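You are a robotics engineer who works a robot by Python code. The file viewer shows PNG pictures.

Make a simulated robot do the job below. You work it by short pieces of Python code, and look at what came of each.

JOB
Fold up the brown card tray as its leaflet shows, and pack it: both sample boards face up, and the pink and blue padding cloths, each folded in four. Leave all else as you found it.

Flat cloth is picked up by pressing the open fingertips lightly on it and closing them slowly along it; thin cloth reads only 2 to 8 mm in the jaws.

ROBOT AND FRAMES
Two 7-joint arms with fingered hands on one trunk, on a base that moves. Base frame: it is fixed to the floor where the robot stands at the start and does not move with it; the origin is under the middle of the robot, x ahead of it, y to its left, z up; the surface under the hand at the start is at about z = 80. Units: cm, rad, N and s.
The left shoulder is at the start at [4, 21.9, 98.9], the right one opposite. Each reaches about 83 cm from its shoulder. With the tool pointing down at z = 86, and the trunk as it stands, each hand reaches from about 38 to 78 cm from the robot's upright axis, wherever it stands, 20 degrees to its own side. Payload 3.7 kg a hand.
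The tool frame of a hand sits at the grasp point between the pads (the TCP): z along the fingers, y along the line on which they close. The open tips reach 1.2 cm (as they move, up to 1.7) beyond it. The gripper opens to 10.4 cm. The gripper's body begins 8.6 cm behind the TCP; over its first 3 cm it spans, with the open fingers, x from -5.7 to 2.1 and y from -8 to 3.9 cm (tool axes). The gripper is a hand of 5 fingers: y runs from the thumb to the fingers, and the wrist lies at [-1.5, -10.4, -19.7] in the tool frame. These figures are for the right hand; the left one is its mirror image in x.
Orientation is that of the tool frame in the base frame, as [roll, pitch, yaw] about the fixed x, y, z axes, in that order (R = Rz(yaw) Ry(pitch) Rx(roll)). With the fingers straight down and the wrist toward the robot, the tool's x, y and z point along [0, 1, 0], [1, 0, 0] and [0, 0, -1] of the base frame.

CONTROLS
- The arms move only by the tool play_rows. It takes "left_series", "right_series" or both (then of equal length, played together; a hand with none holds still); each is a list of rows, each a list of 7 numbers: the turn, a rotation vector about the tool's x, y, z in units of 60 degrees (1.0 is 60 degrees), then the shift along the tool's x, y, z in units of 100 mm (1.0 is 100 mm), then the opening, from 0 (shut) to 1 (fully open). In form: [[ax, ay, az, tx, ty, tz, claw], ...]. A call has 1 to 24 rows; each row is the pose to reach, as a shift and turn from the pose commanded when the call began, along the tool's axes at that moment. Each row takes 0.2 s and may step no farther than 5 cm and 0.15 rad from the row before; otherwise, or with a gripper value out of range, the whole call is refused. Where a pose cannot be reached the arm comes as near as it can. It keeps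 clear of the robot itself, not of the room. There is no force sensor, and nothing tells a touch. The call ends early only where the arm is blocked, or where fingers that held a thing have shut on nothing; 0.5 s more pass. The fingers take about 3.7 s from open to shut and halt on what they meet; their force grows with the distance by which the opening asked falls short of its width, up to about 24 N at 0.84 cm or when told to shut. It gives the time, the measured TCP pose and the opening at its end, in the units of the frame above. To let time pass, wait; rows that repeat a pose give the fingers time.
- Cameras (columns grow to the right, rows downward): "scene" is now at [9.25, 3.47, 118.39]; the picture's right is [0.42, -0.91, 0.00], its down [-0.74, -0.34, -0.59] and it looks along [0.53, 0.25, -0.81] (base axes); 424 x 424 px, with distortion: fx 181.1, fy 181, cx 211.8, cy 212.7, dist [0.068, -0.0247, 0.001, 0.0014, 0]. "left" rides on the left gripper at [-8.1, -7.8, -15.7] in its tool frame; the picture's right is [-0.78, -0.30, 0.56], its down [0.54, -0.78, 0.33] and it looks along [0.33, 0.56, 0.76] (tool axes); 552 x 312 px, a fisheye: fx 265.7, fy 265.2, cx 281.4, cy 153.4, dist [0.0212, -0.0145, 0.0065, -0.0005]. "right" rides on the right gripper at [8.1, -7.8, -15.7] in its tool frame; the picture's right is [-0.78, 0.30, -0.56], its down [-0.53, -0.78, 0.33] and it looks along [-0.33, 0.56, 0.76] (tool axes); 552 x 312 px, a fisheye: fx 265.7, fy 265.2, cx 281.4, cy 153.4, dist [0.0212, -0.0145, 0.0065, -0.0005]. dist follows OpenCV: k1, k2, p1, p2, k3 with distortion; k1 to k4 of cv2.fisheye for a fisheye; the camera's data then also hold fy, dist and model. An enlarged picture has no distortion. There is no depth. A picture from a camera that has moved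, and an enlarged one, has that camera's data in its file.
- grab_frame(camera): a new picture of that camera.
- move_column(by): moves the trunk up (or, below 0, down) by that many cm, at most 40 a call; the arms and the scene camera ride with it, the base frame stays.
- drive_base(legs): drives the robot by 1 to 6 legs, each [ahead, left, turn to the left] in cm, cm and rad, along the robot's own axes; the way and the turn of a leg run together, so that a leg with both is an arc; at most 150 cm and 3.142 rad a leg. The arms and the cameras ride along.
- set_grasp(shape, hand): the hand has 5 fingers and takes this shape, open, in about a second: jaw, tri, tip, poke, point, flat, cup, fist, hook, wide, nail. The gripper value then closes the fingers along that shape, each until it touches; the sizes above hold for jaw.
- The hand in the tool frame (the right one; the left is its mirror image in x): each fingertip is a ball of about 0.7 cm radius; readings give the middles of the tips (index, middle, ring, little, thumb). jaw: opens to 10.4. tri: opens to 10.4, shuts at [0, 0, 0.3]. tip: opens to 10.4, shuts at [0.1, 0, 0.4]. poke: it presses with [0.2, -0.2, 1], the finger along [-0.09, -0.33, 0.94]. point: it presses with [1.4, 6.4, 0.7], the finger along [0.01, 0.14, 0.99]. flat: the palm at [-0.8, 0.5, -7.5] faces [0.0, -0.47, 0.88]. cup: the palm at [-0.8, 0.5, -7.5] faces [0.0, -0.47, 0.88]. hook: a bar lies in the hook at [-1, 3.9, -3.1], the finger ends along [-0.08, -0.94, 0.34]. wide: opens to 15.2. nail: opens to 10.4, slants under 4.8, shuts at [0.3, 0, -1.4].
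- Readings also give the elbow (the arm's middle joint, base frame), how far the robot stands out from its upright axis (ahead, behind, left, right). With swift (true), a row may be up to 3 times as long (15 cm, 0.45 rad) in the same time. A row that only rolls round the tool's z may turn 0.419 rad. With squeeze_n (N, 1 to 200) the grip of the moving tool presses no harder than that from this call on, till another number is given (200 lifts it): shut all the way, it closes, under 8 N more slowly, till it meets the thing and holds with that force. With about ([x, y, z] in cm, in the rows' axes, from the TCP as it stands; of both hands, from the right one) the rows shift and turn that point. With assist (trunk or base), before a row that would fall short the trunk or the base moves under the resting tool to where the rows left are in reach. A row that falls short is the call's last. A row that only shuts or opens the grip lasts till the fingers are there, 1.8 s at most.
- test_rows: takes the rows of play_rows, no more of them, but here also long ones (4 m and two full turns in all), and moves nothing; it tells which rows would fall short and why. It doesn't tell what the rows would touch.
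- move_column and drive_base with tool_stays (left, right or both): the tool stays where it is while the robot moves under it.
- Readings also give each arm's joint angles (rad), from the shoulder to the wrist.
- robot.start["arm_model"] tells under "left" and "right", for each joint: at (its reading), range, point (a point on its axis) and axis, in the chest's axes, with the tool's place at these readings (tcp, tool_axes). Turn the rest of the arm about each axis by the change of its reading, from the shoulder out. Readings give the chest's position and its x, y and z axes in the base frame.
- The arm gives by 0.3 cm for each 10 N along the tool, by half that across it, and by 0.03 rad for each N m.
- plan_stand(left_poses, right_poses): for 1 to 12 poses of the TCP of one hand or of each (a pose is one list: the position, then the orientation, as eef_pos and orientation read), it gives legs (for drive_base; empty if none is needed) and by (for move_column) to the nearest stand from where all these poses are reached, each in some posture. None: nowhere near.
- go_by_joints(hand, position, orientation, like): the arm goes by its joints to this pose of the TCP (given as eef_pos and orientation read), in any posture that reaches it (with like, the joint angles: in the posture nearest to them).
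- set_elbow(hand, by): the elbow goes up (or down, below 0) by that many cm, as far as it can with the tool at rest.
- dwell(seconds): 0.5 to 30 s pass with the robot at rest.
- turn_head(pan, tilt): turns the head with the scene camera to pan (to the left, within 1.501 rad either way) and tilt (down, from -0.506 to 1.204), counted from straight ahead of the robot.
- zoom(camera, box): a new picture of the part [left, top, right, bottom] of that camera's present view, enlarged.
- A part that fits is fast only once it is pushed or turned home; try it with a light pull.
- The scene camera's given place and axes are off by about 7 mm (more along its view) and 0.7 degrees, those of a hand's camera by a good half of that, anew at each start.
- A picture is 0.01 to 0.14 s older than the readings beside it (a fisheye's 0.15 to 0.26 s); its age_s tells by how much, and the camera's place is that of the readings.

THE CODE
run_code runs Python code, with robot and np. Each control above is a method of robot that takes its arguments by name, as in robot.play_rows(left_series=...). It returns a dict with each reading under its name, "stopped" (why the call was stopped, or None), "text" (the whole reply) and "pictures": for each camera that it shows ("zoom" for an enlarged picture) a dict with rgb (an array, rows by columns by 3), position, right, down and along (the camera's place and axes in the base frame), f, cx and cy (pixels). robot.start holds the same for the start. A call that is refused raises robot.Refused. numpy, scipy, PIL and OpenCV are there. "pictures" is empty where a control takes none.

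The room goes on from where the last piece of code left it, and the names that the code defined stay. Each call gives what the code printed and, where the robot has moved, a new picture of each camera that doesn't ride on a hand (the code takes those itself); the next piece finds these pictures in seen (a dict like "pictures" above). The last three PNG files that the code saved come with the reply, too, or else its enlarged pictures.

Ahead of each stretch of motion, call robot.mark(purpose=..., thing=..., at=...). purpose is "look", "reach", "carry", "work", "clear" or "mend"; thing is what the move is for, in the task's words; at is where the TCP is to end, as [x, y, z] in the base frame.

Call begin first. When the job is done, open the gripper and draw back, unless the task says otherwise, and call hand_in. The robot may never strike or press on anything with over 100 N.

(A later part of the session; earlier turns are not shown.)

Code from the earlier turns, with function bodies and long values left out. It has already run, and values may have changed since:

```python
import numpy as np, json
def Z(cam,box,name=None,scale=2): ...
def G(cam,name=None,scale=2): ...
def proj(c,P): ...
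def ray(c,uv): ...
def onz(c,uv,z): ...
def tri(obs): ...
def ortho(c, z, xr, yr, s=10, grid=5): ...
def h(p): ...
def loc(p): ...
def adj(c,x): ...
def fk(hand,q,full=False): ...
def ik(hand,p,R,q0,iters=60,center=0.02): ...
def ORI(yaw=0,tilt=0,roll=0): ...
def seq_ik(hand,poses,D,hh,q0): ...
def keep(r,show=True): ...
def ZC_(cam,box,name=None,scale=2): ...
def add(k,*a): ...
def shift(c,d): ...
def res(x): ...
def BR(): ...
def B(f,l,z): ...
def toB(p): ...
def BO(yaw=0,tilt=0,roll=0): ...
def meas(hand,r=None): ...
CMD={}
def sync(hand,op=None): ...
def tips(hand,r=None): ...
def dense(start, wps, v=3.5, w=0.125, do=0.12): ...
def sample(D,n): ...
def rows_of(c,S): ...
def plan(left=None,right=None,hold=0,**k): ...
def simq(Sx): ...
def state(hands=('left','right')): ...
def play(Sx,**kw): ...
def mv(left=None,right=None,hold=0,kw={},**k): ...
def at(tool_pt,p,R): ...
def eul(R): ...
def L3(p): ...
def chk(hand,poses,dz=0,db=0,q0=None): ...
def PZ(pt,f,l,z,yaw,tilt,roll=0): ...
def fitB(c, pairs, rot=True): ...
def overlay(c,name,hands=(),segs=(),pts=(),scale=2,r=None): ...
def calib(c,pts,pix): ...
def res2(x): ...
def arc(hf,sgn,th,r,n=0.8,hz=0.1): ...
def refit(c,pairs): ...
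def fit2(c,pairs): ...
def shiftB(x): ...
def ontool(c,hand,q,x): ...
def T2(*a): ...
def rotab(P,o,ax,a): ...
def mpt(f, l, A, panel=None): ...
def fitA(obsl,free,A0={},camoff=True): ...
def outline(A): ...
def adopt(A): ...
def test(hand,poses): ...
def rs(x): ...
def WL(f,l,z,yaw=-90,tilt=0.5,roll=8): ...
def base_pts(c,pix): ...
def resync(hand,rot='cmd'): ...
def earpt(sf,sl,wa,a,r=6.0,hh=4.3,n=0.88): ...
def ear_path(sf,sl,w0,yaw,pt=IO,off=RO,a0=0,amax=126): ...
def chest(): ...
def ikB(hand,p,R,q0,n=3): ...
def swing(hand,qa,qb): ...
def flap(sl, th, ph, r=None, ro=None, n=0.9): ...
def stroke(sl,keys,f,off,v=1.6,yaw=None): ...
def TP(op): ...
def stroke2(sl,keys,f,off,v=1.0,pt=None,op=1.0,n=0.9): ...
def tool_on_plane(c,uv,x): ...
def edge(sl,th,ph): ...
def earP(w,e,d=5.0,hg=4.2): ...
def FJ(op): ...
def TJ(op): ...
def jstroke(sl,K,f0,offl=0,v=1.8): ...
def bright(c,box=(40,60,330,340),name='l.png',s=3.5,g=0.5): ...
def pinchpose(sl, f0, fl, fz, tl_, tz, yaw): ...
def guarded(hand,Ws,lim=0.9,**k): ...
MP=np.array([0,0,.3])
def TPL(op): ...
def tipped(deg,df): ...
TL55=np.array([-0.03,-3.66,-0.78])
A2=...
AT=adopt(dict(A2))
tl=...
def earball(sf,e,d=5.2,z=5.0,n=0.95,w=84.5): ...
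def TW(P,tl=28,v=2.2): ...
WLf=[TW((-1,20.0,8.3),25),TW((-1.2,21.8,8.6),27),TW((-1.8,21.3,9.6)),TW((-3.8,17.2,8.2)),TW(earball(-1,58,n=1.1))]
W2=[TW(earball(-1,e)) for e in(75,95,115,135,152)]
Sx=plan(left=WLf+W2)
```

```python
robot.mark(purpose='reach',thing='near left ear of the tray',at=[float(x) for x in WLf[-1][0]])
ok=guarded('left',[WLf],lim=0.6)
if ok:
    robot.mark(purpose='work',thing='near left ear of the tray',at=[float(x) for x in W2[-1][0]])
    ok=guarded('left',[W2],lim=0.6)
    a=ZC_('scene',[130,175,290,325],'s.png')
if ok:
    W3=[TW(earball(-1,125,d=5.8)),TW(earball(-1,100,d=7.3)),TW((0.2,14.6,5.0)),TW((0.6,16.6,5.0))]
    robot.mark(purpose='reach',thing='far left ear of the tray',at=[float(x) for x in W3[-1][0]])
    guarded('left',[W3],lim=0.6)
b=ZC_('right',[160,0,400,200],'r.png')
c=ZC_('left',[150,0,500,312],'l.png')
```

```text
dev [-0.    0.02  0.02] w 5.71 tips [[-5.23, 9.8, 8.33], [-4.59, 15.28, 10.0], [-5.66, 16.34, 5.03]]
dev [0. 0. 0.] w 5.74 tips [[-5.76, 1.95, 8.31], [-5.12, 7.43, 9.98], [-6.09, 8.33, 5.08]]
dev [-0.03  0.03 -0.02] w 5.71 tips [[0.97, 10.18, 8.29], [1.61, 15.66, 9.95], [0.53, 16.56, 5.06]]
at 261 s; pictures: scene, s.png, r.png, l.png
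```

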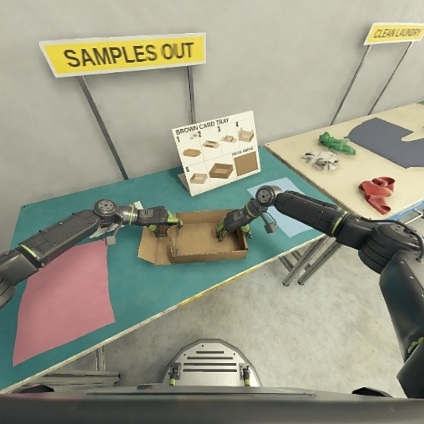

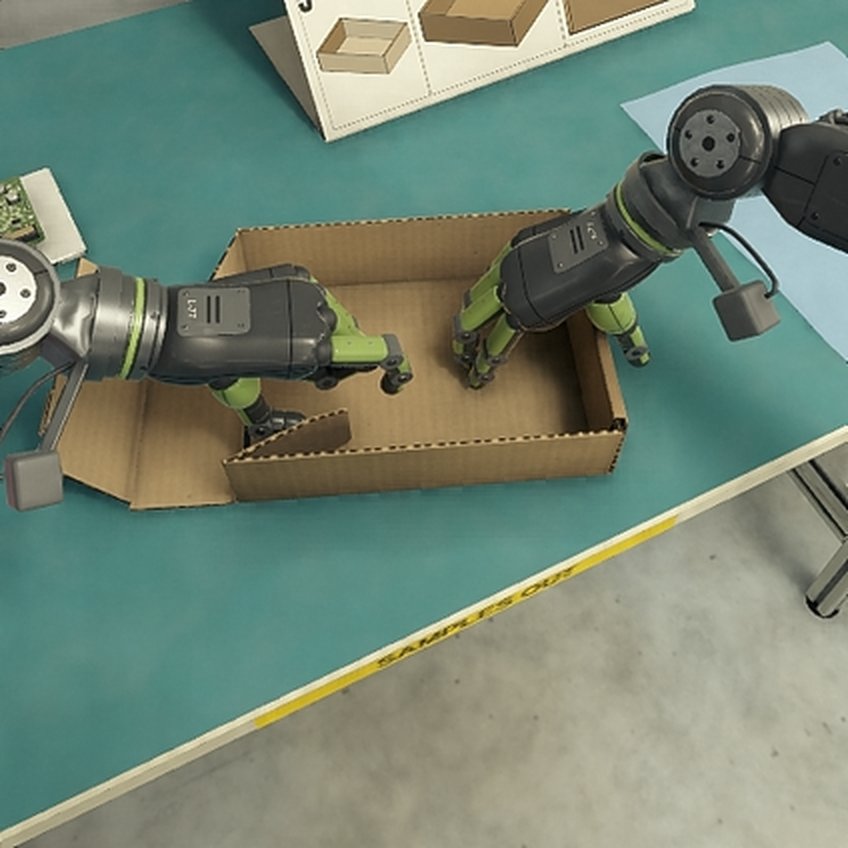

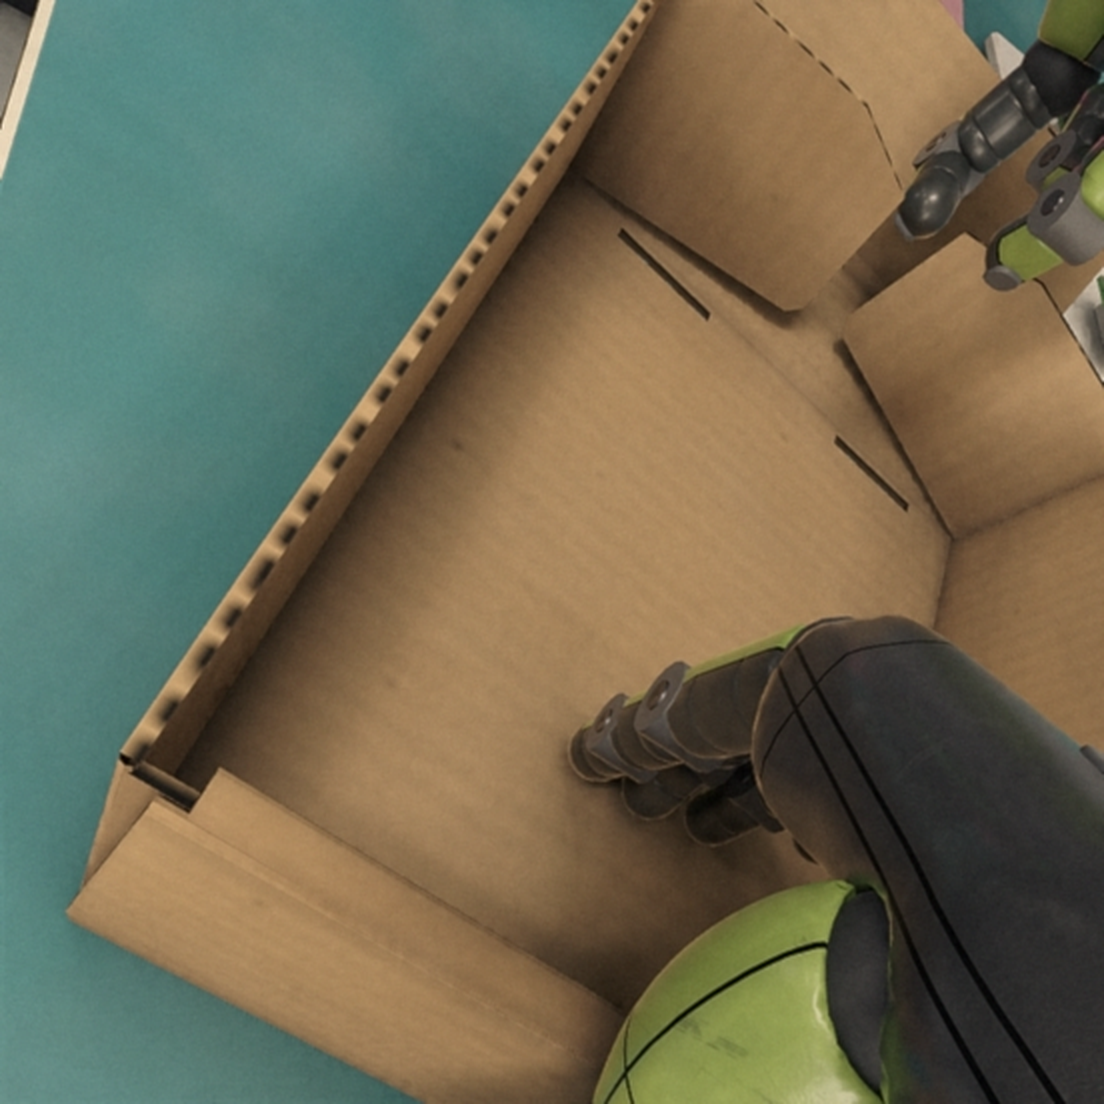

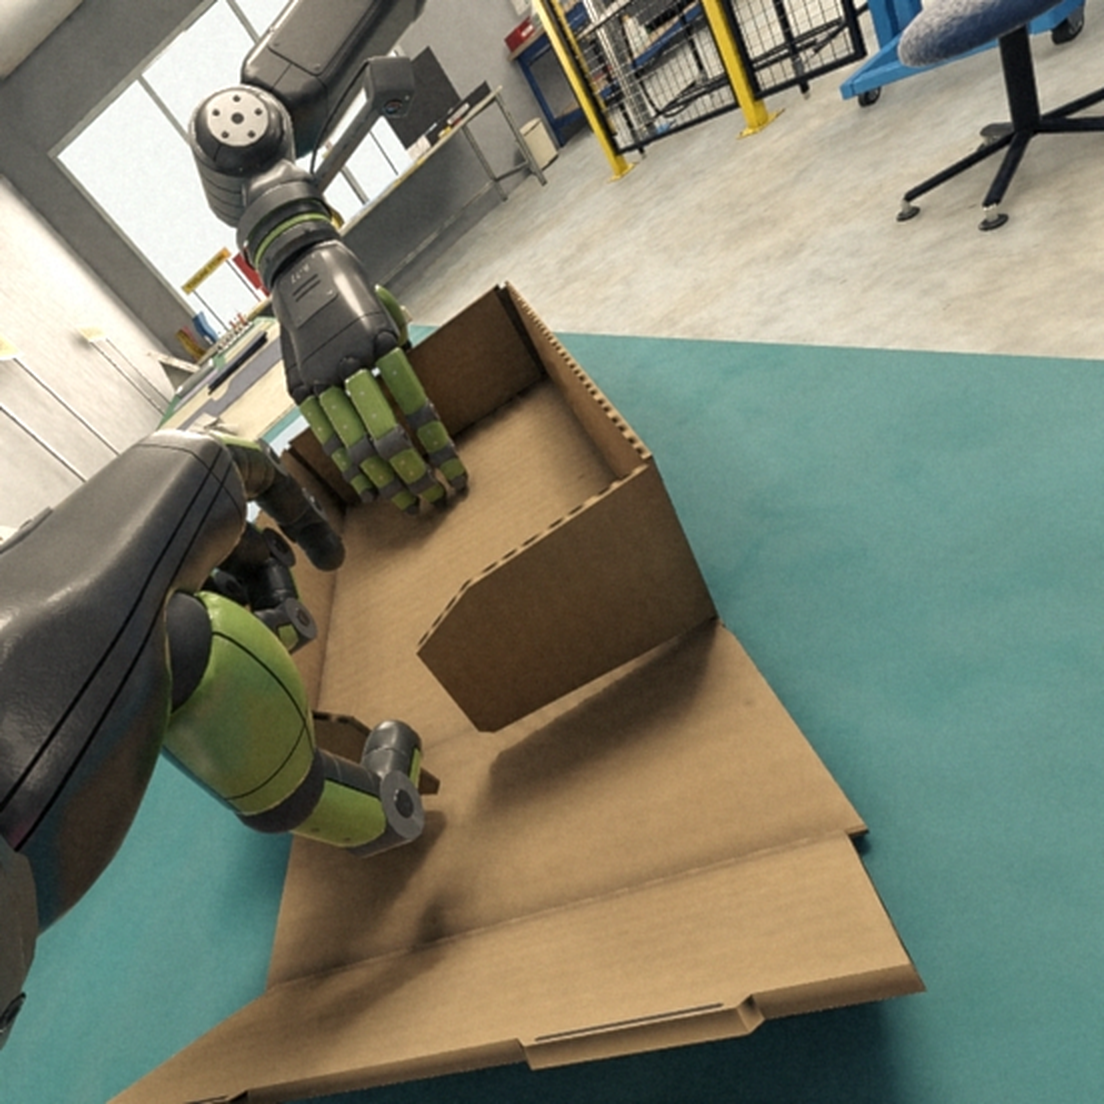

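```python
obs=[((-15.65,-12.55,'wall'),b,(120,757)),((-9.05,-12.81,'end'),b,(67,913)),((-9,12.55,'base'),b,(577,172)),((9,12.55,'base'),b,(953,542)),((-9.25,20.55,'ear'),b,(797,310)),((-15.05,18.45,'ear'),b,(868,103)),((9.25,20.55,'ear'),b,(845,342)),((13.9,20.95,'ear'),b,(966,234)),
((-8.3,26.83,'end'),c,(924,991)),((-9.05,19.69,'end'),c,(868,830)),((-9,12.55,'base'),c,(717,617)),((-15.65,12.55,'wall'),c,(651,459)),((-13.9,20.95,'ear'),c,(418,650)),((-15.05,18.45,'ear'),c,(467,586)),((-9.25,20.55,'ear'),c,(493,732)),((-15.65,-12.55,'wall'),c,(507,283))]
A2=fitA(obs,['f','l','yaw','wN','wF','oL','iL','eLN','eLF'],dict(AT,oL=3,iL=50,eLN=80))
print([toB(mpt(f_,l_,A2,p_)).round(2) for f_,l_,p_ in[(0,26.83,'end'),(0,19.69,'end'),(-9.25,20.55,'ear'),(9.25,20.55,'ear')]])
A3=fitA([((-15.65,12.55,'wall'),a,(224,462)),((15.65,12.55,'wall'),a,(238,229)),((15.65,-12.55,'wall'),a,(566,210)),((-9.05,-12.81,'end'),a,(611,473)),((-13.9,20.95,'ear'),a,(347,410))],['eLN'],dict(A2,eLN=150))
```

```text
{'wN': 84.86, 'wF': 86.57, 'oR': 90.0, 'iR': 180.0, 'eRN': 90.0, 'eRF': 90.0, 'eLN': 80.84, 'eLF': 68.72, 'oL': 3.87, 'iL': 50.85, 'f': 0.16, 'l': -0.12, 'yaw': -0.55} rms 2.34 off [[-0.07, -0.2, -0.06], [0.07, 0.2, -0.19]]
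[array([ 0.39, 23.87,  6.23]), array([ 0.35, 19.55,  0.62]), array([-0.87, 13.71,  1.12]), array([ 1.88, 15.32,  0.86])]
{'wN': 84.86, 'wF': 86.57, 'oR': 90.0, 'iR': 180.0, 'eRN': 90.0, 'eRF': 90.0, 'eLN': 154.26, 'eLF': 68.72, 'oL': 3.87, 'iL': 50.85, 'f': 0.16, 'l': -0.12, 'yaw': -0.55} rms 0.77 off [[-0.1, -0.08, -0.16]]
at 261 s; pictures: none, as the robot has not moved
```

```python
AT=adopt(dict(A2))
W1=[TW((3.3,17.0,5.0)),TW(earball(1,64,w=86))]
W2=[TW(earball(1,e,w=86)) for e in(80,100,120,140,160)]
W3=[TW(earball(1,135,d=5.4,w=86)),TW(earball(1,108,d=5.4,z=5.8,w=86)),TW(earball(1,88,d=5.4,z=7.0,w=86)),TW((3.0,17,9.3),30,3)]
# jaw start pose behind the flap
pS,RS=PZ(FJ(.3),-0.8,25.6,5.2,-75,48)
W4=[(*PZ(TL55,1,27,9.6,-80,36),0.55,3.5),(B(-0.8,31.5,10.5),BO(-76,38),0.55,3.5)]
Sx=plan(left=W1+W2+W3+W4); simq(Sx)
print(toB(pS),chk('left',[W4[-1][:2],(pS,RS)]))
robot.mark(purpose='work',thing='far left ear of the tray',at=[float(x) for x in W2[-1][0]])
ok=guarded('left',[W1+W2],lim=0.6)
if ok:
    robot.mark(purpose='reach',thing='left end flap of the tray',at=[float(x) for x in W4[-1][0]])
    ok=guarded('left',[W3+W4],lim=0.6)
    keep(robot.set_grasp(shape='jaw',hand='left')); CMD['left'][2]=1.0
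state()
a=ZC_('scene',[130,175,290,325],'s.png')
b=ZC_('right',[160,0,400,200],'r.png')
c=ZC_('left',[150,0,500,312],'l.png')
```

```text
left 17 min margin 0.55 at 16 [ 0.34  0.84 -0.12  1.22  2.13 -1.43 -1.52]
[-1.26 27.33  3.77] (['0.53', '0.43'], array([ 0.29,  0.54,  0.09,  1.04,  1.98, -1.55, -1.7 ]))
dev [ 0.02  0.03 -0.04] w 5.71 tips [[7.04, 1.57, 8.28], [7.69, 7.05, 9.93], [6.67, 7.96, 4.99]]
dev [-0.03  0.1   0.02] w 5.74 tips [[-0.22, 29.27, 13.28], [-0.68, 34.97, 13.94], [-1.66, 34.81, 8.91]]
left t 267.5 B [-0.79 31.56 10.5 ] dev [0.01 0.06 0.  ] rot [-0.12  0.38  0.05] w 9.6 q [ 0.48  1.06 -0.6   1.23  2.52 -1.23 -1.69]
   tips tool [[-0.61, 5.61, 0.39], [1.18, 5.47, 0.41], [2.7, 5.19, 0.08], [0.08, -5.84, 0.14]] B [[-0.23, 26.9, 13.65], [1.48, 27.43, 13.54], [-1.84, 35.96, 6.79]]
right t 267.5 B [ -1.26 -10.57   1.95] dev [0.19 0.2  0.61] rot [ 1.26 -0.7  -0.04] w 9.69 q [ 1.15  0.55 -1.45  1.29  1.74 -1.04 -1.07]
   tips tool [[0.71, 5.8, 0.33], [-1.15, 5.9, 0.41], [-2.7, 5.92, -0.03], [-0.08, -5.86, 0.23]] B [[-1.89, -4.8, 1.13], [-0.03, -4.74, 1.07], [-1.26, -16.42, 2.21]]
at 270 s; pictures: scene, s.png, r.png, l.png
```

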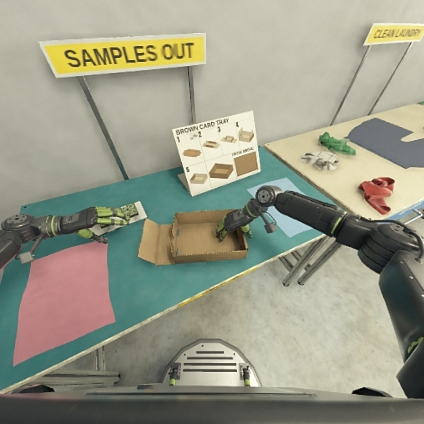

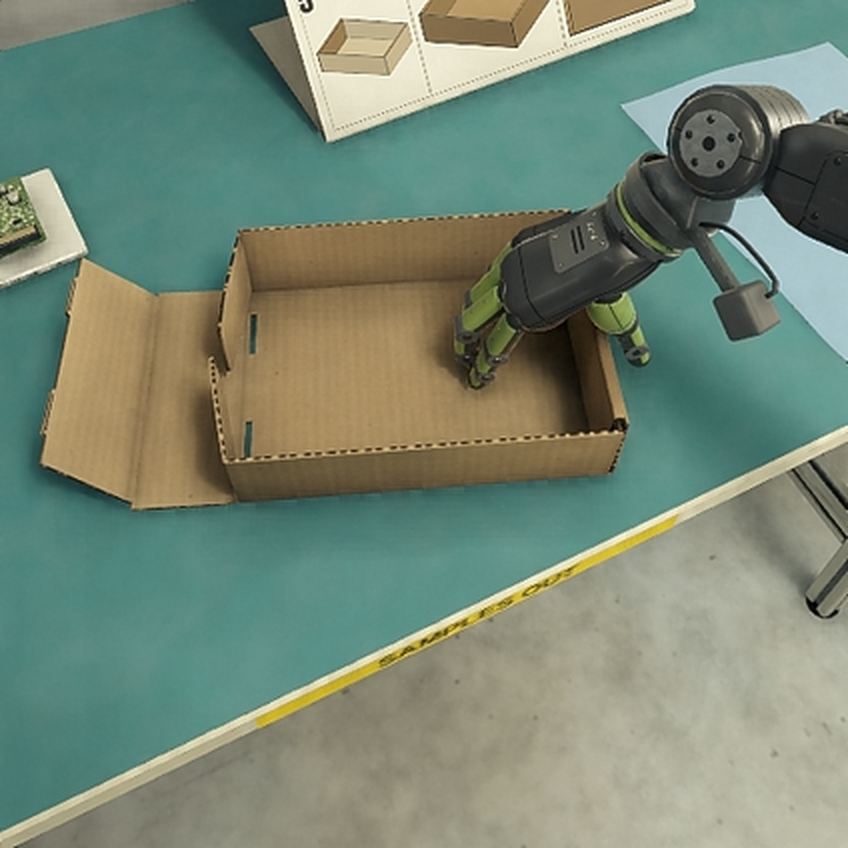

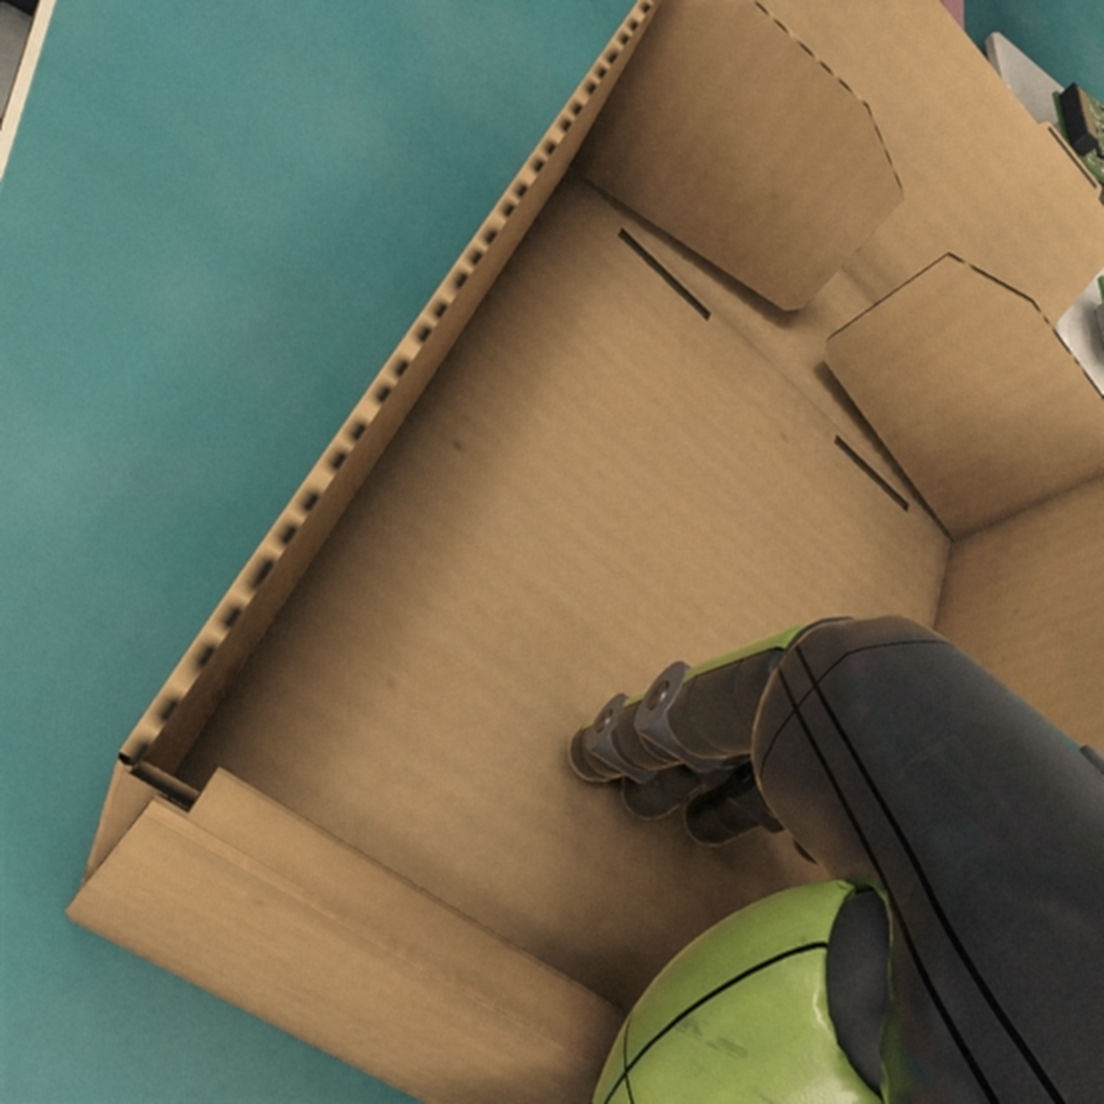

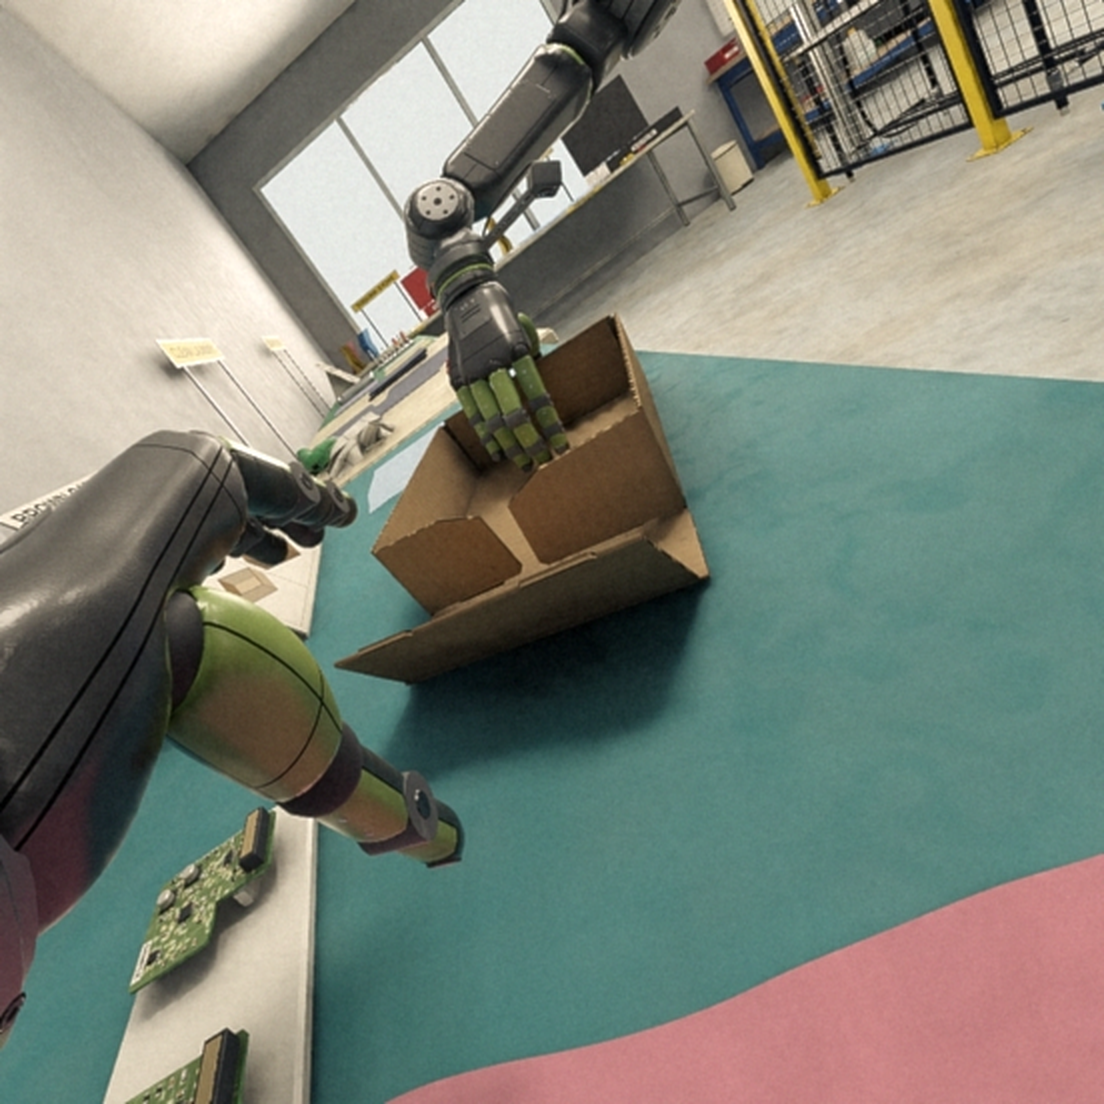

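```python
W1=[(*PZ(FJ(.27),-0.8,26.6,7.0,-75,44),0.27),(*PZ(FJ(.25),-0.8,25.6,5.4,-75,45),0.25,1.5)]
W2=jstroke(1,[(10,52,5.5,-77,45,.25),(22,56,5.4,-79,44,.27),(36,60,5.3,-82,42,.33),(50,63,5.3,-85,40,.42),(62,65,5.2,-87,38,.5)],-0.8)
print([toB(w[0]+w[1]@FJ(w[2])).round(1).tolist() for w in W1+W2]); print([toB(w[0]+w[1]@TJ(w[2])).round(1).tolist() for w in W1+W2])
Sx=plan(left=W1+W2,do=0.055); simq(Sx)
robot.mark(purpose='reach',thing='left end flap of the tray',at=[float(x) for x in W1[-1][0]])
ok=guarded('left',[W1],lim=0.5,do=0.055)
if ok:
    robot.mark(purpose='work',thing='left end wall of the tray',at=[float(x) for x in W2[-1][0]])
    guarded('left',[W2],lim=0.6,do=0.055)
state()
a=ZC_('scene',[130,175,290,325],'s.png')
b=ZC_('right',[160,0,400,200],'r.png')
c=ZC_('left',[150,0,500,312],'l.png')
```

```text
[[-0.8, 26.6, 7.0], [-0.8, 25.6, 5.4], [-0.8, 23.5, 6.2], [-0.8, 21.6, 8.3], [-0.8, 19.0, 10.2], [-0.8, 16.1, 11.3], [-0.8, 13.6, 11.6]]
[[-1.6, 29.7, 4.1], [-1.6, 28.5, 2.6], [-1.5, 26.4, 3.4], [-1.4, 24.7, 5.4], [-1.3, 22.7, 7.0], [-1.2, 20.7, 7.6], [-1.1, 18.9, 7.6]]
left 23 min margin 0.39 at 0 [ 0.44  0.54 -0.19  1.35  1.85 -1.43 -1.37]
dev [0.03 0.08 0.06] w 2.58 tips [[-1.38, 25.49, 5.39], [0.27, 26.02, 5.37], [-1.47, 28.46, 2.6]]
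dev [ 0.05 -0.02  0.08] w 5.42 tips [[-1.34, 13.57, 11.7], [0.36, 13.63, 11.65], [-1.15, 19.27, 7.46]]
left t 276.5 B [-0.9  16.39  9.94] dev [ 0.05 -0.02  0.08] rot [0.09 0.06 0.23] w 5.42 q [ 0.58  0.8  -0.66  1.37  2.25 -1.15 -1.51]
   tips tool [[-0.6, 3.28, 0.33], [1.1, 3.28, 0.38], [2.63, 3.3, 0.0], [-0.08, -3.81, 0.18]] B [[-1.34, 13.57, 11.7], [0.36, 13.63, 11.65], [-1.15, 19.27, 7.46]]
right t 276.5 B [ -1.27 -10.59   1.97] dev [0.19 0.18 0.63] rot [ 1.26 -0.59  0.01] w 9.69 q [ 1.15  0.55 -1.45  1.29  1.74 -1.05 -1.08]
   tips tool [[0.71, 5.8, 0.33], [-1.15, 5.9, 0.41], [-2.7, 5.92, -0.03], [-0.08, -5.86, 0.23]] B [[-1.9, -4.83, 1.16], [-0.04, -4.76, 1.09], [-1.26, -16.45, 2.23]]
at 279 s; pictures: scene, s.png, r.png, l.png
```

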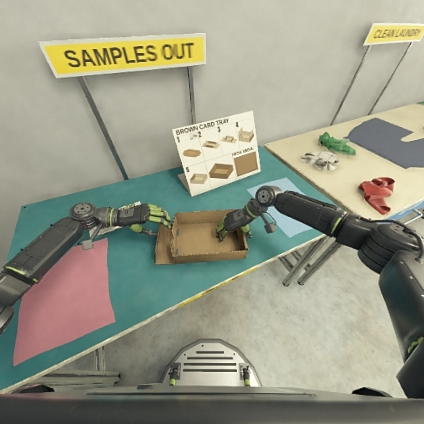

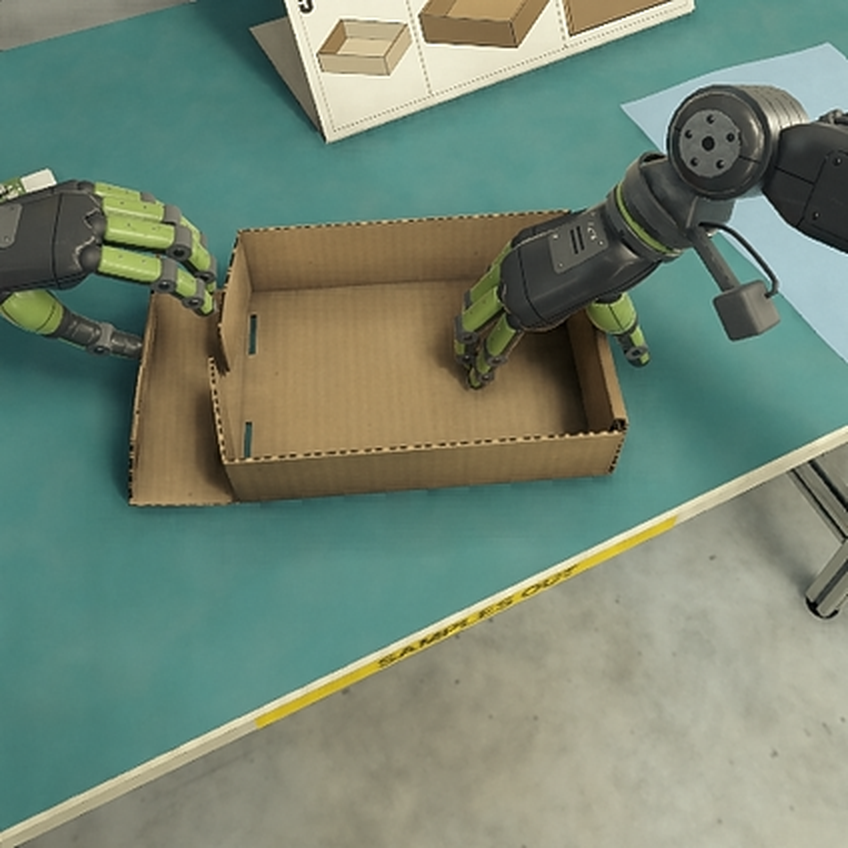

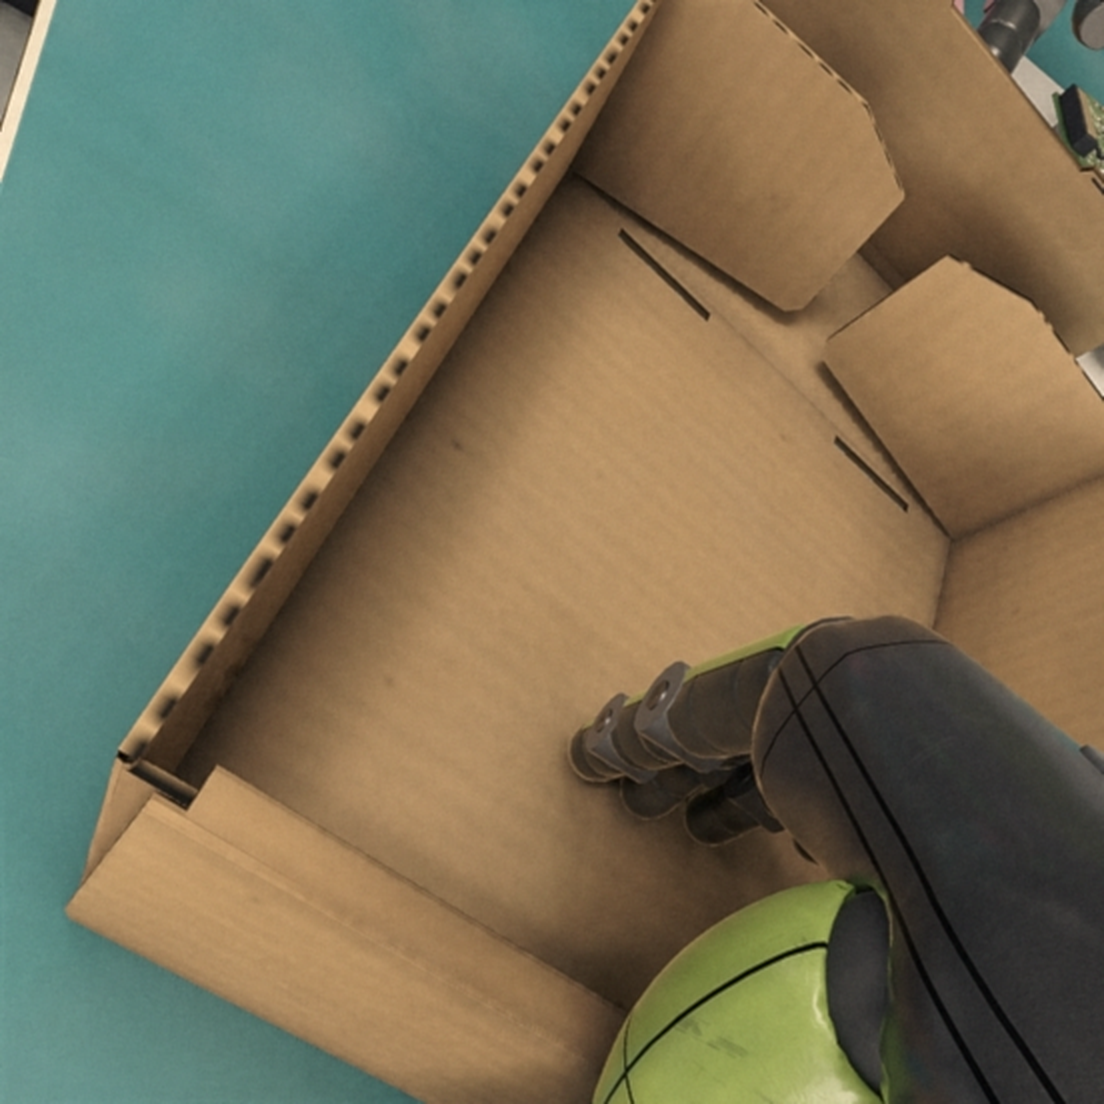

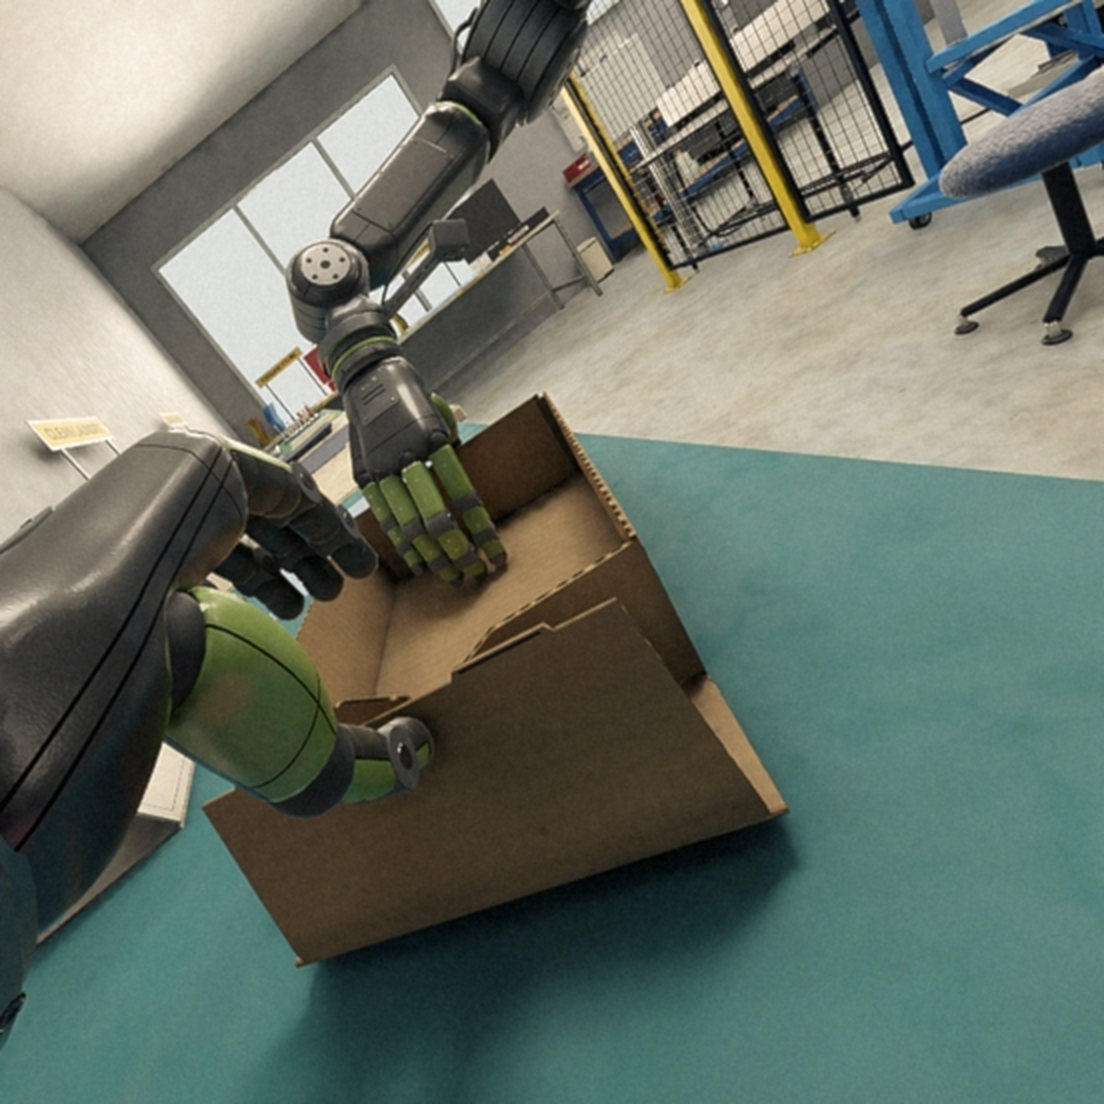

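```python
obs=[((-15.65,-12.55,'wall'),b,(119,755)),((-9.05,-12.81,'end'),b,(66,912)),((-9,12.55,'base'),b,(575,173)),((9,12.55,'base'),b,(951,542)),((-9.25,20.55,'ear'),b,(797,311)),((-15.05,18.45,'ear'),b,(868,103)),((9.25,20.55,'ear'),b,(826,341)),((13.9,20.95,'ear'),b,(947,256)),
((-8.3,26.83,'end'),c,(616,599)),((8.3,26.83,'end'),c,(203,807)),((-9.05,19.69,'end'),c,(789,810)),((9.05,19.69,'end'),c,(297,963)),((-9,12.55,'base'),c,(705,673)),((-15.65,12.55,'wall'),c,(637,538)),((-15.65,-12.55,'wall'),c,(543,394)),
((-9.05,19.69,'end'),a,(130,504)),((-15.65,12.55,'wall'),a,(224,462)),((15.65,12.55,'wall'),a,(238,229)),((-9.05,-12.81,'end'),a,(611,473))]
A2=fitA(obs,['f','l','yaw','wN','wF','oL','iL','eLN','eLF'],dict(AT,oL=15,iL=85,eLN=81,eLF=81))
print([toB(mpt(f_,l_,A2,p_)).round(2) for f_,l_,p_ in[(0,26.83,'end'),(0,20.36,'end'),(-9.25,20.55,'ear'),(9.25,20.55,'ear')]])
print([(r_,flap(1,A2['oL'],A2['iL'],r_).round(2)) for r_ in(4.5,5,5.5,6)])
```

```text
{'wN': 84.5, 'wF': 86.99, 'oR': 90.0, 'iR': 180.0, 'eRN': 90.0, 'eRF': 90.0, 'eLN': 82.71, 'eLF': 80.26, 'oL': 11.08, 'iL': 99.87, 'f': -0.06, 'l': -0.04, 'yaw': 0.02} rms 2.52 off [[0.0, -0.13, -0.02], [0.15, 0.18, -0.18], [-0.11, -0.04, -0.04]]
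[array([-0.07, 17.53,  8.11]), array([-0.07, 19.84,  2.06]), array([-1.19, 13.52,  1.17]), array([ 1.07, 13.86,  0.82])]
[(4.5, array([19.12,  6.58])), (5, array([18.94,  7.05])), (5.5, array([18.76,  7.51])), (6, array([18.58,  7.98]))]
at 279 s; pictures: none, as the robot has not moved
```

```python
TJ5=np.array([-0.05,-3.55,0.2])
W=[]
for th,ph,tl in [(24,88,38),(40,80,33),(55,76,25),(70,74,14),(85,74,3)]:
    l,z=flap(1,th,ph,5.3); W.append((*PZ(TJ5,-1.0,l+0.1,z,-87,tl),0.5,1.5)); print(np.round([l,z],2),end=' ')
Sx=plan(left=W); simq(Sx)
robot.mark(purpose='work',thing='left end wall of the tray',at=[float(x) for x in W[-1][0]])
guarded('left',[W[:3]],lim=0.6); state()
a=ZC_('scene',[130,175,290,325],'s.png')
b=ZC_('right',[160,0,400,200],'r.png')
c=ZC_('left',[150,0,500,312],'l.png')
```

```text
[18.2   8.82] [16.33 10.28] [13.93 11.05] [11.21 11.11] [ 8.43 10.32] left 9 min margin 0.63 at 0 [ 0.96  0.54 -0.99  1.55  1.46 -1.2  -0.67]
dev [ 0.05 -0.05  0.08] w 5.22 tips [[-1.16, 7.71, 13.9], [0.53, 7.78, 13.84], [-0.92, 13.76, 11.1]]
left t 280.8 B [-0.74 10.85 12.81] dev [ 0.05 -0.05  0.08] rot [0.08 0.35 0.11] w 5.22 q [ 0.81  0.79 -0.87  1.56  1.98 -1.02 -1.11]
   tips tool [[-0.6, 3.28, 0.33], [1.1, 3.28, 0.38], [2.63, 3.3, 0.0], [-0.01, -3.36, 0.33]] B [[-1.16, 7.71, 13.9], [0.53, 7.78, 13.84], [-0.92, 13.76, 11.1]]
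right t 280.8 B [ -1.24 -10.59   1.94] dev [0.21 0.18 0.6 ] rot [ 1.38 -0.59  0.01] w 9.66 q [ 1.15  0.55 -1.45  1.29  1.74 -1.05 -1.07]
   tips tool [[0.71, 5.8, 0.33], [-1.15, 5.9, 0.41], [-2.7, 5.92, -0.03], [-0.08, -5.86, 0.23]] B [[-1.88, -4.83, 1.14], [-0.01, -4.76, 1.07], [-1.24, -16.45, 2.18]]
at 283 s; pictures: scene, s.png, r.png, l.png
```

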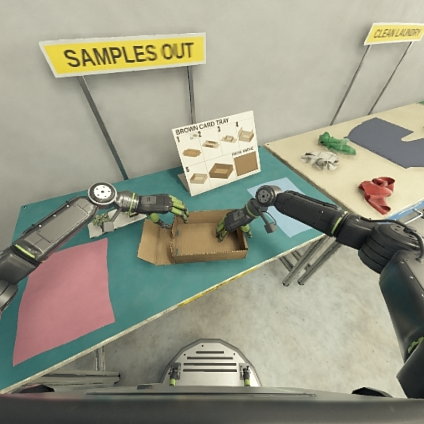

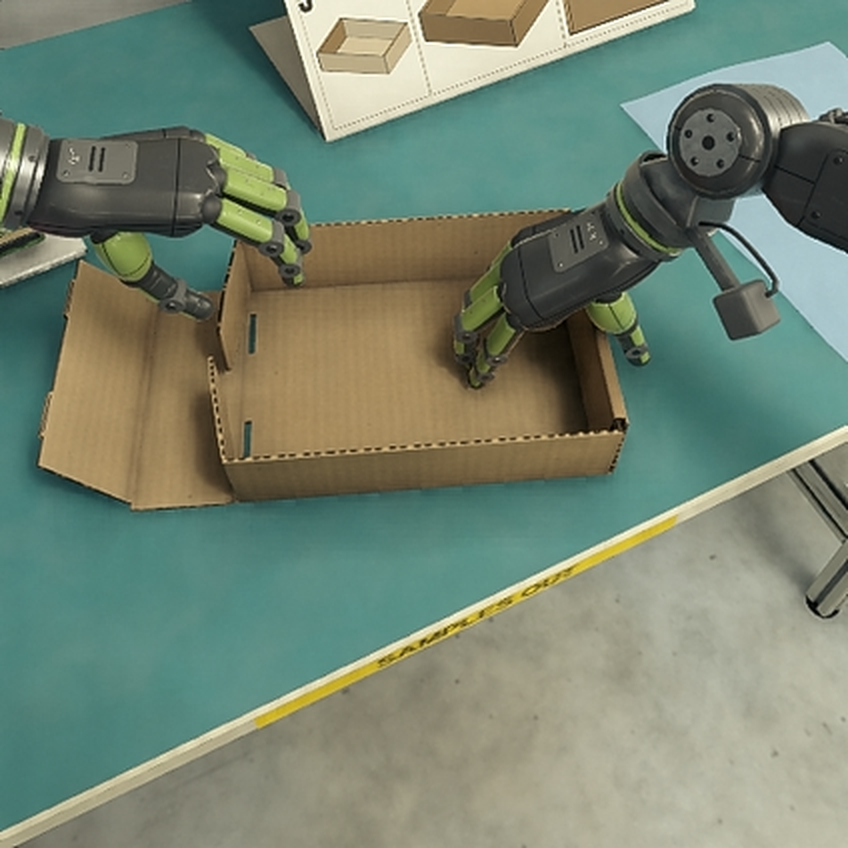

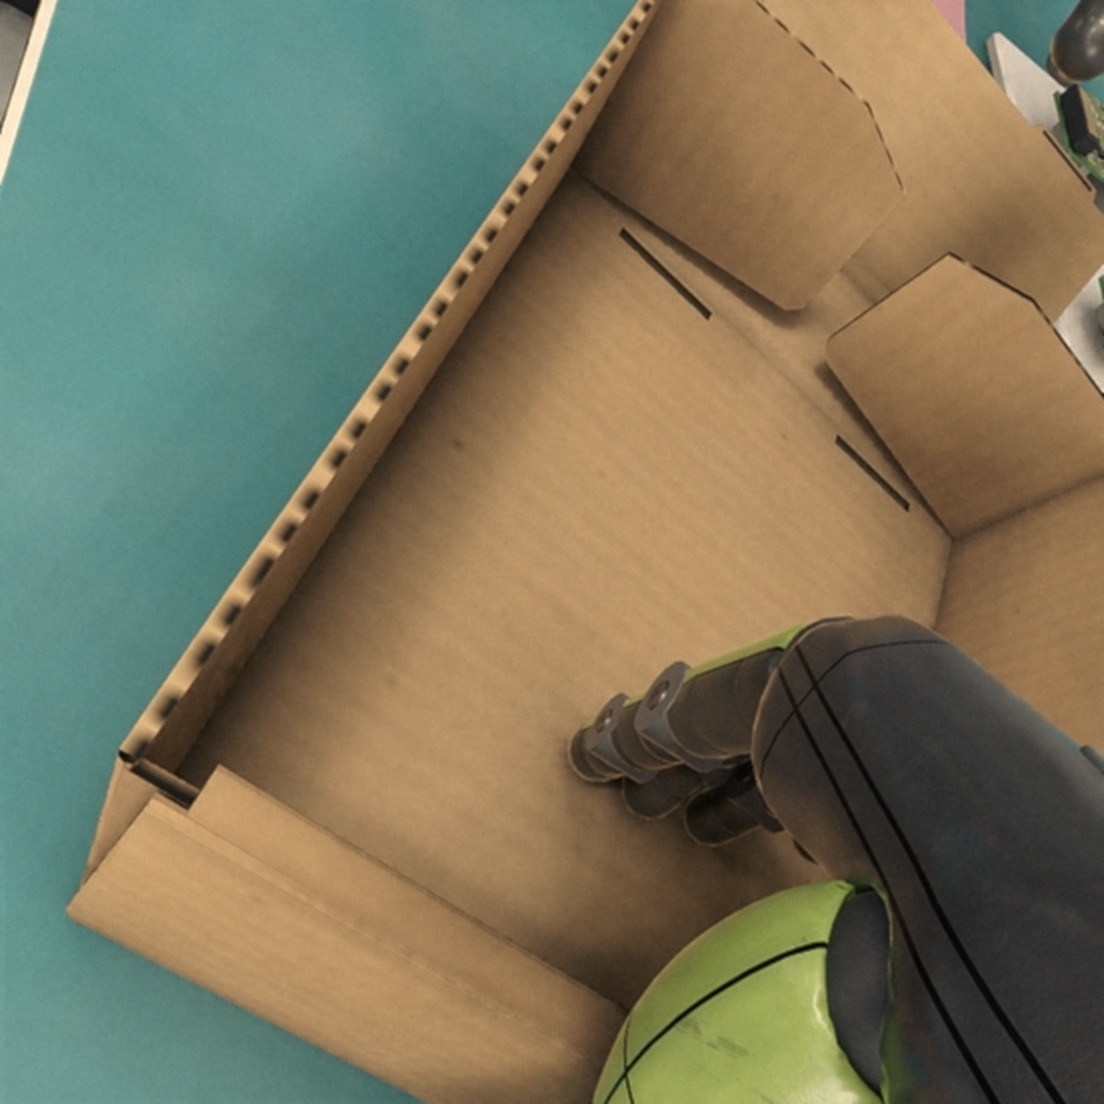

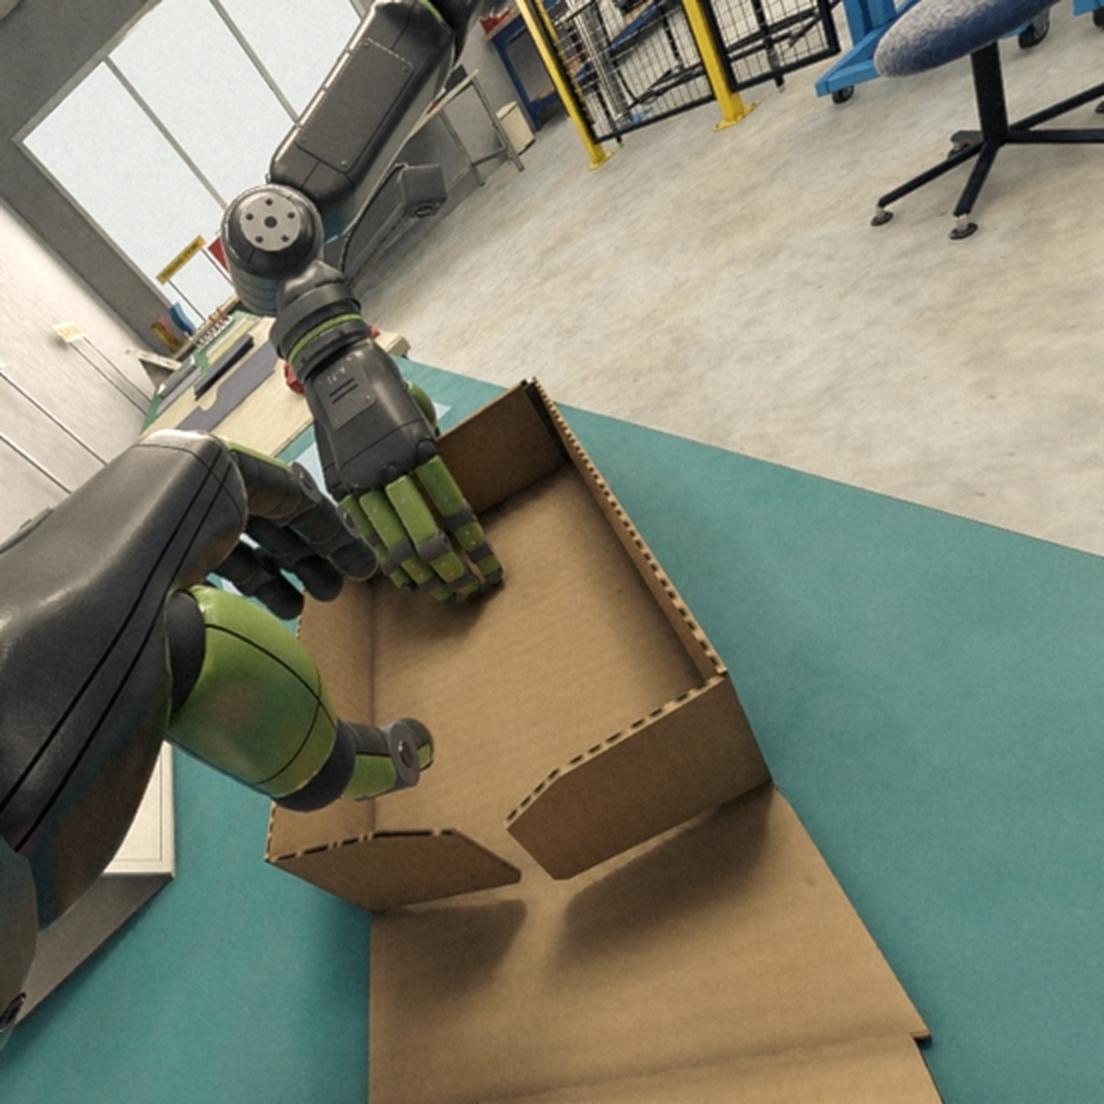

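```python
obs=[((-8.3,26.83,'end'),a,(38,465)),((8.3,26.83,'end'),a,(79,262)),((-9.05,19.69,'end'),a,(131,508)),((-15.65,12.55,'wall'),a,(223,462)),((15.65,12.55,'wall'),a,(238,229)),((-9.05,-12.81,'end'),a,(611,473)),
((-9.05,19.69,'end'),c,(930,1037)),((-9,12.55,'base'),c,(774,783)),((-15.65,12.55,'wall'),c,(727,674)),((15.65,12.55,'wall'),c,(266,860)),((-15.65,-12.55,'wall'),c,(535,379)),((9,12.55,'base'),c,(372,911))]
A2=fitA(obs,['f','l','yaw','oL','iL'],dict(A2,oL=3,iL=50))
def mid(th,ph,r_): return flap(1,th,ph,r_,n=0.08)
th0,ph0=A2['oL'],A2['iL']
l0,z0=mid(th0,ph0,3.2); l1,z1=mid(th0,ph0,9.5); print(l0,z0,l1,z1)
W1=[(*PZ(MP,-0.9,20,11.3,-86,24),0.42),(*PZ(MP,-0.9,l1-0.3,z1+0.8,-86,23),0.33),(*PZ(MP,-0.9,l0+0.1,z0,-87,22),0.16,2.0),(*PZ(MP,-0.9,l0+0.1,z0,-87,22),0.0)]
W2=[(*PZ(MP,-0.9,*mid(th,ph,3.2),-88,tl),0.0,1.4) for th,ph,tl in [(15,ph0+3,16),(30,ph0+5,8),(45,ph0+6,-1),(60,ph0+6,-9),(75,ph0+6,-17),(88,ph0+6,-23)]]
Sx=plan(left=W1+W2,do=0.055); simq(Sx)
robot.mark(purpose='mend',thing='left end flap, pinched near the roll',at=[float(x) for x in W1[-1][0]])
ok=play(plan(left=W1,do=0.055,hold=1)); state(('left',))
robot.mark(purpose='work',thing='left end wall of the tray',at=[float(x) for x in W2[-1][0]])
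guarded('left',[W2[:3]],lim=0.6); state()
a=ZC_('scene',[130,175,290,325],'s.png')
b=ZC_('right',[160,0,400,200],'r.png')
c=ZC_('left',[150,0,500,312],'l.png')
```

```text
{'wN': 84.5, 'wF': 86.99, 'oR': 90.0, 'iR': 180.0, 'eRN': 90.0, 'eRF': 90.0, 'eLN': 82.71, 'eLF': 80.26, 'oL': 0.82, 'iL': 50.48, 'f': -0.02, 'l': 0.01, 'yaw': -0.24} rms 0.93 off [[-0.12, -0.1, -0.09], [0.12, 0.1, -0.11]]
22.346154590885092 2.9921365937181585 26.284691753171256 7.909241943544616
left 22 min margin 0.49 at 21 [ 1.15  0.49 -1.2   1.5   1.31 -1.49 -0.52]
left t 286.9 B [-0.85 22.53  3.3 ] dev [ 0.06 -0.03  0.03] rot [-0.1   0.11 -0.  ] w 0.64 q [ 0.64  0.86 -0.78  1.28  2.09 -1.18 -1.52]
   tips tool [[-0.85, 0.89, 0.26], [1.05, 1.03, 0.31], [2.73, 1.16, 0.03], [-0.12, -0.47, 0.08]] B [[-1.65, 21.57, 3.4], [0.26, 21.52, 3.4], [-0.99, 22.93, 3.05]]
dev [-0.02  0.03  0.07] w 0.64 tips [[-1.21, 16.51, 8.81], [0.17, 16.42, 8.93], [-0.92, 17.66, 9.19]]
left t 288.8 B [-0.92 17.33  9.18] dev [-0.02  0.03  0.07] rot [0.22 0.41 0.08] w 0.64 q [ 0.97  0.82 -1.03  1.58  1.65 -1.22 -0.88]
   tips tool [[-0.32, 0.82, 0.35], [1.06, 0.95, 0.22], [2.82, 1.0, -0.08], [0.01, -0.33, 0.0]] B [[-1.21, 16.51, 8.81], [0.17, 16.42, 8.93], [-0.92, 17.66, 9.19]]
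right t 288.8 B [ -1.27 -10.6    1.93] dev [0.18 0.17 0.59] rot [ 1.26 -0.65  0.01] w 9.63 q [ 1.15  0.55 -1.45  1.29  1.74 -1.05 -1.07]
   tips tool [[0.71, 5.8, 0.33], [-1.15, 5.9, 0.41], [-2.7, 5.92, -0.03], [-0.08, -5.86, 0.23]] B [[-1.9, -4.84, 1.11], [-0.04, -4.77, 1.05], [-1.27, -16.46, 2.19]]
at 291 s; pictures: scene, s.png, r.png, l.png
```

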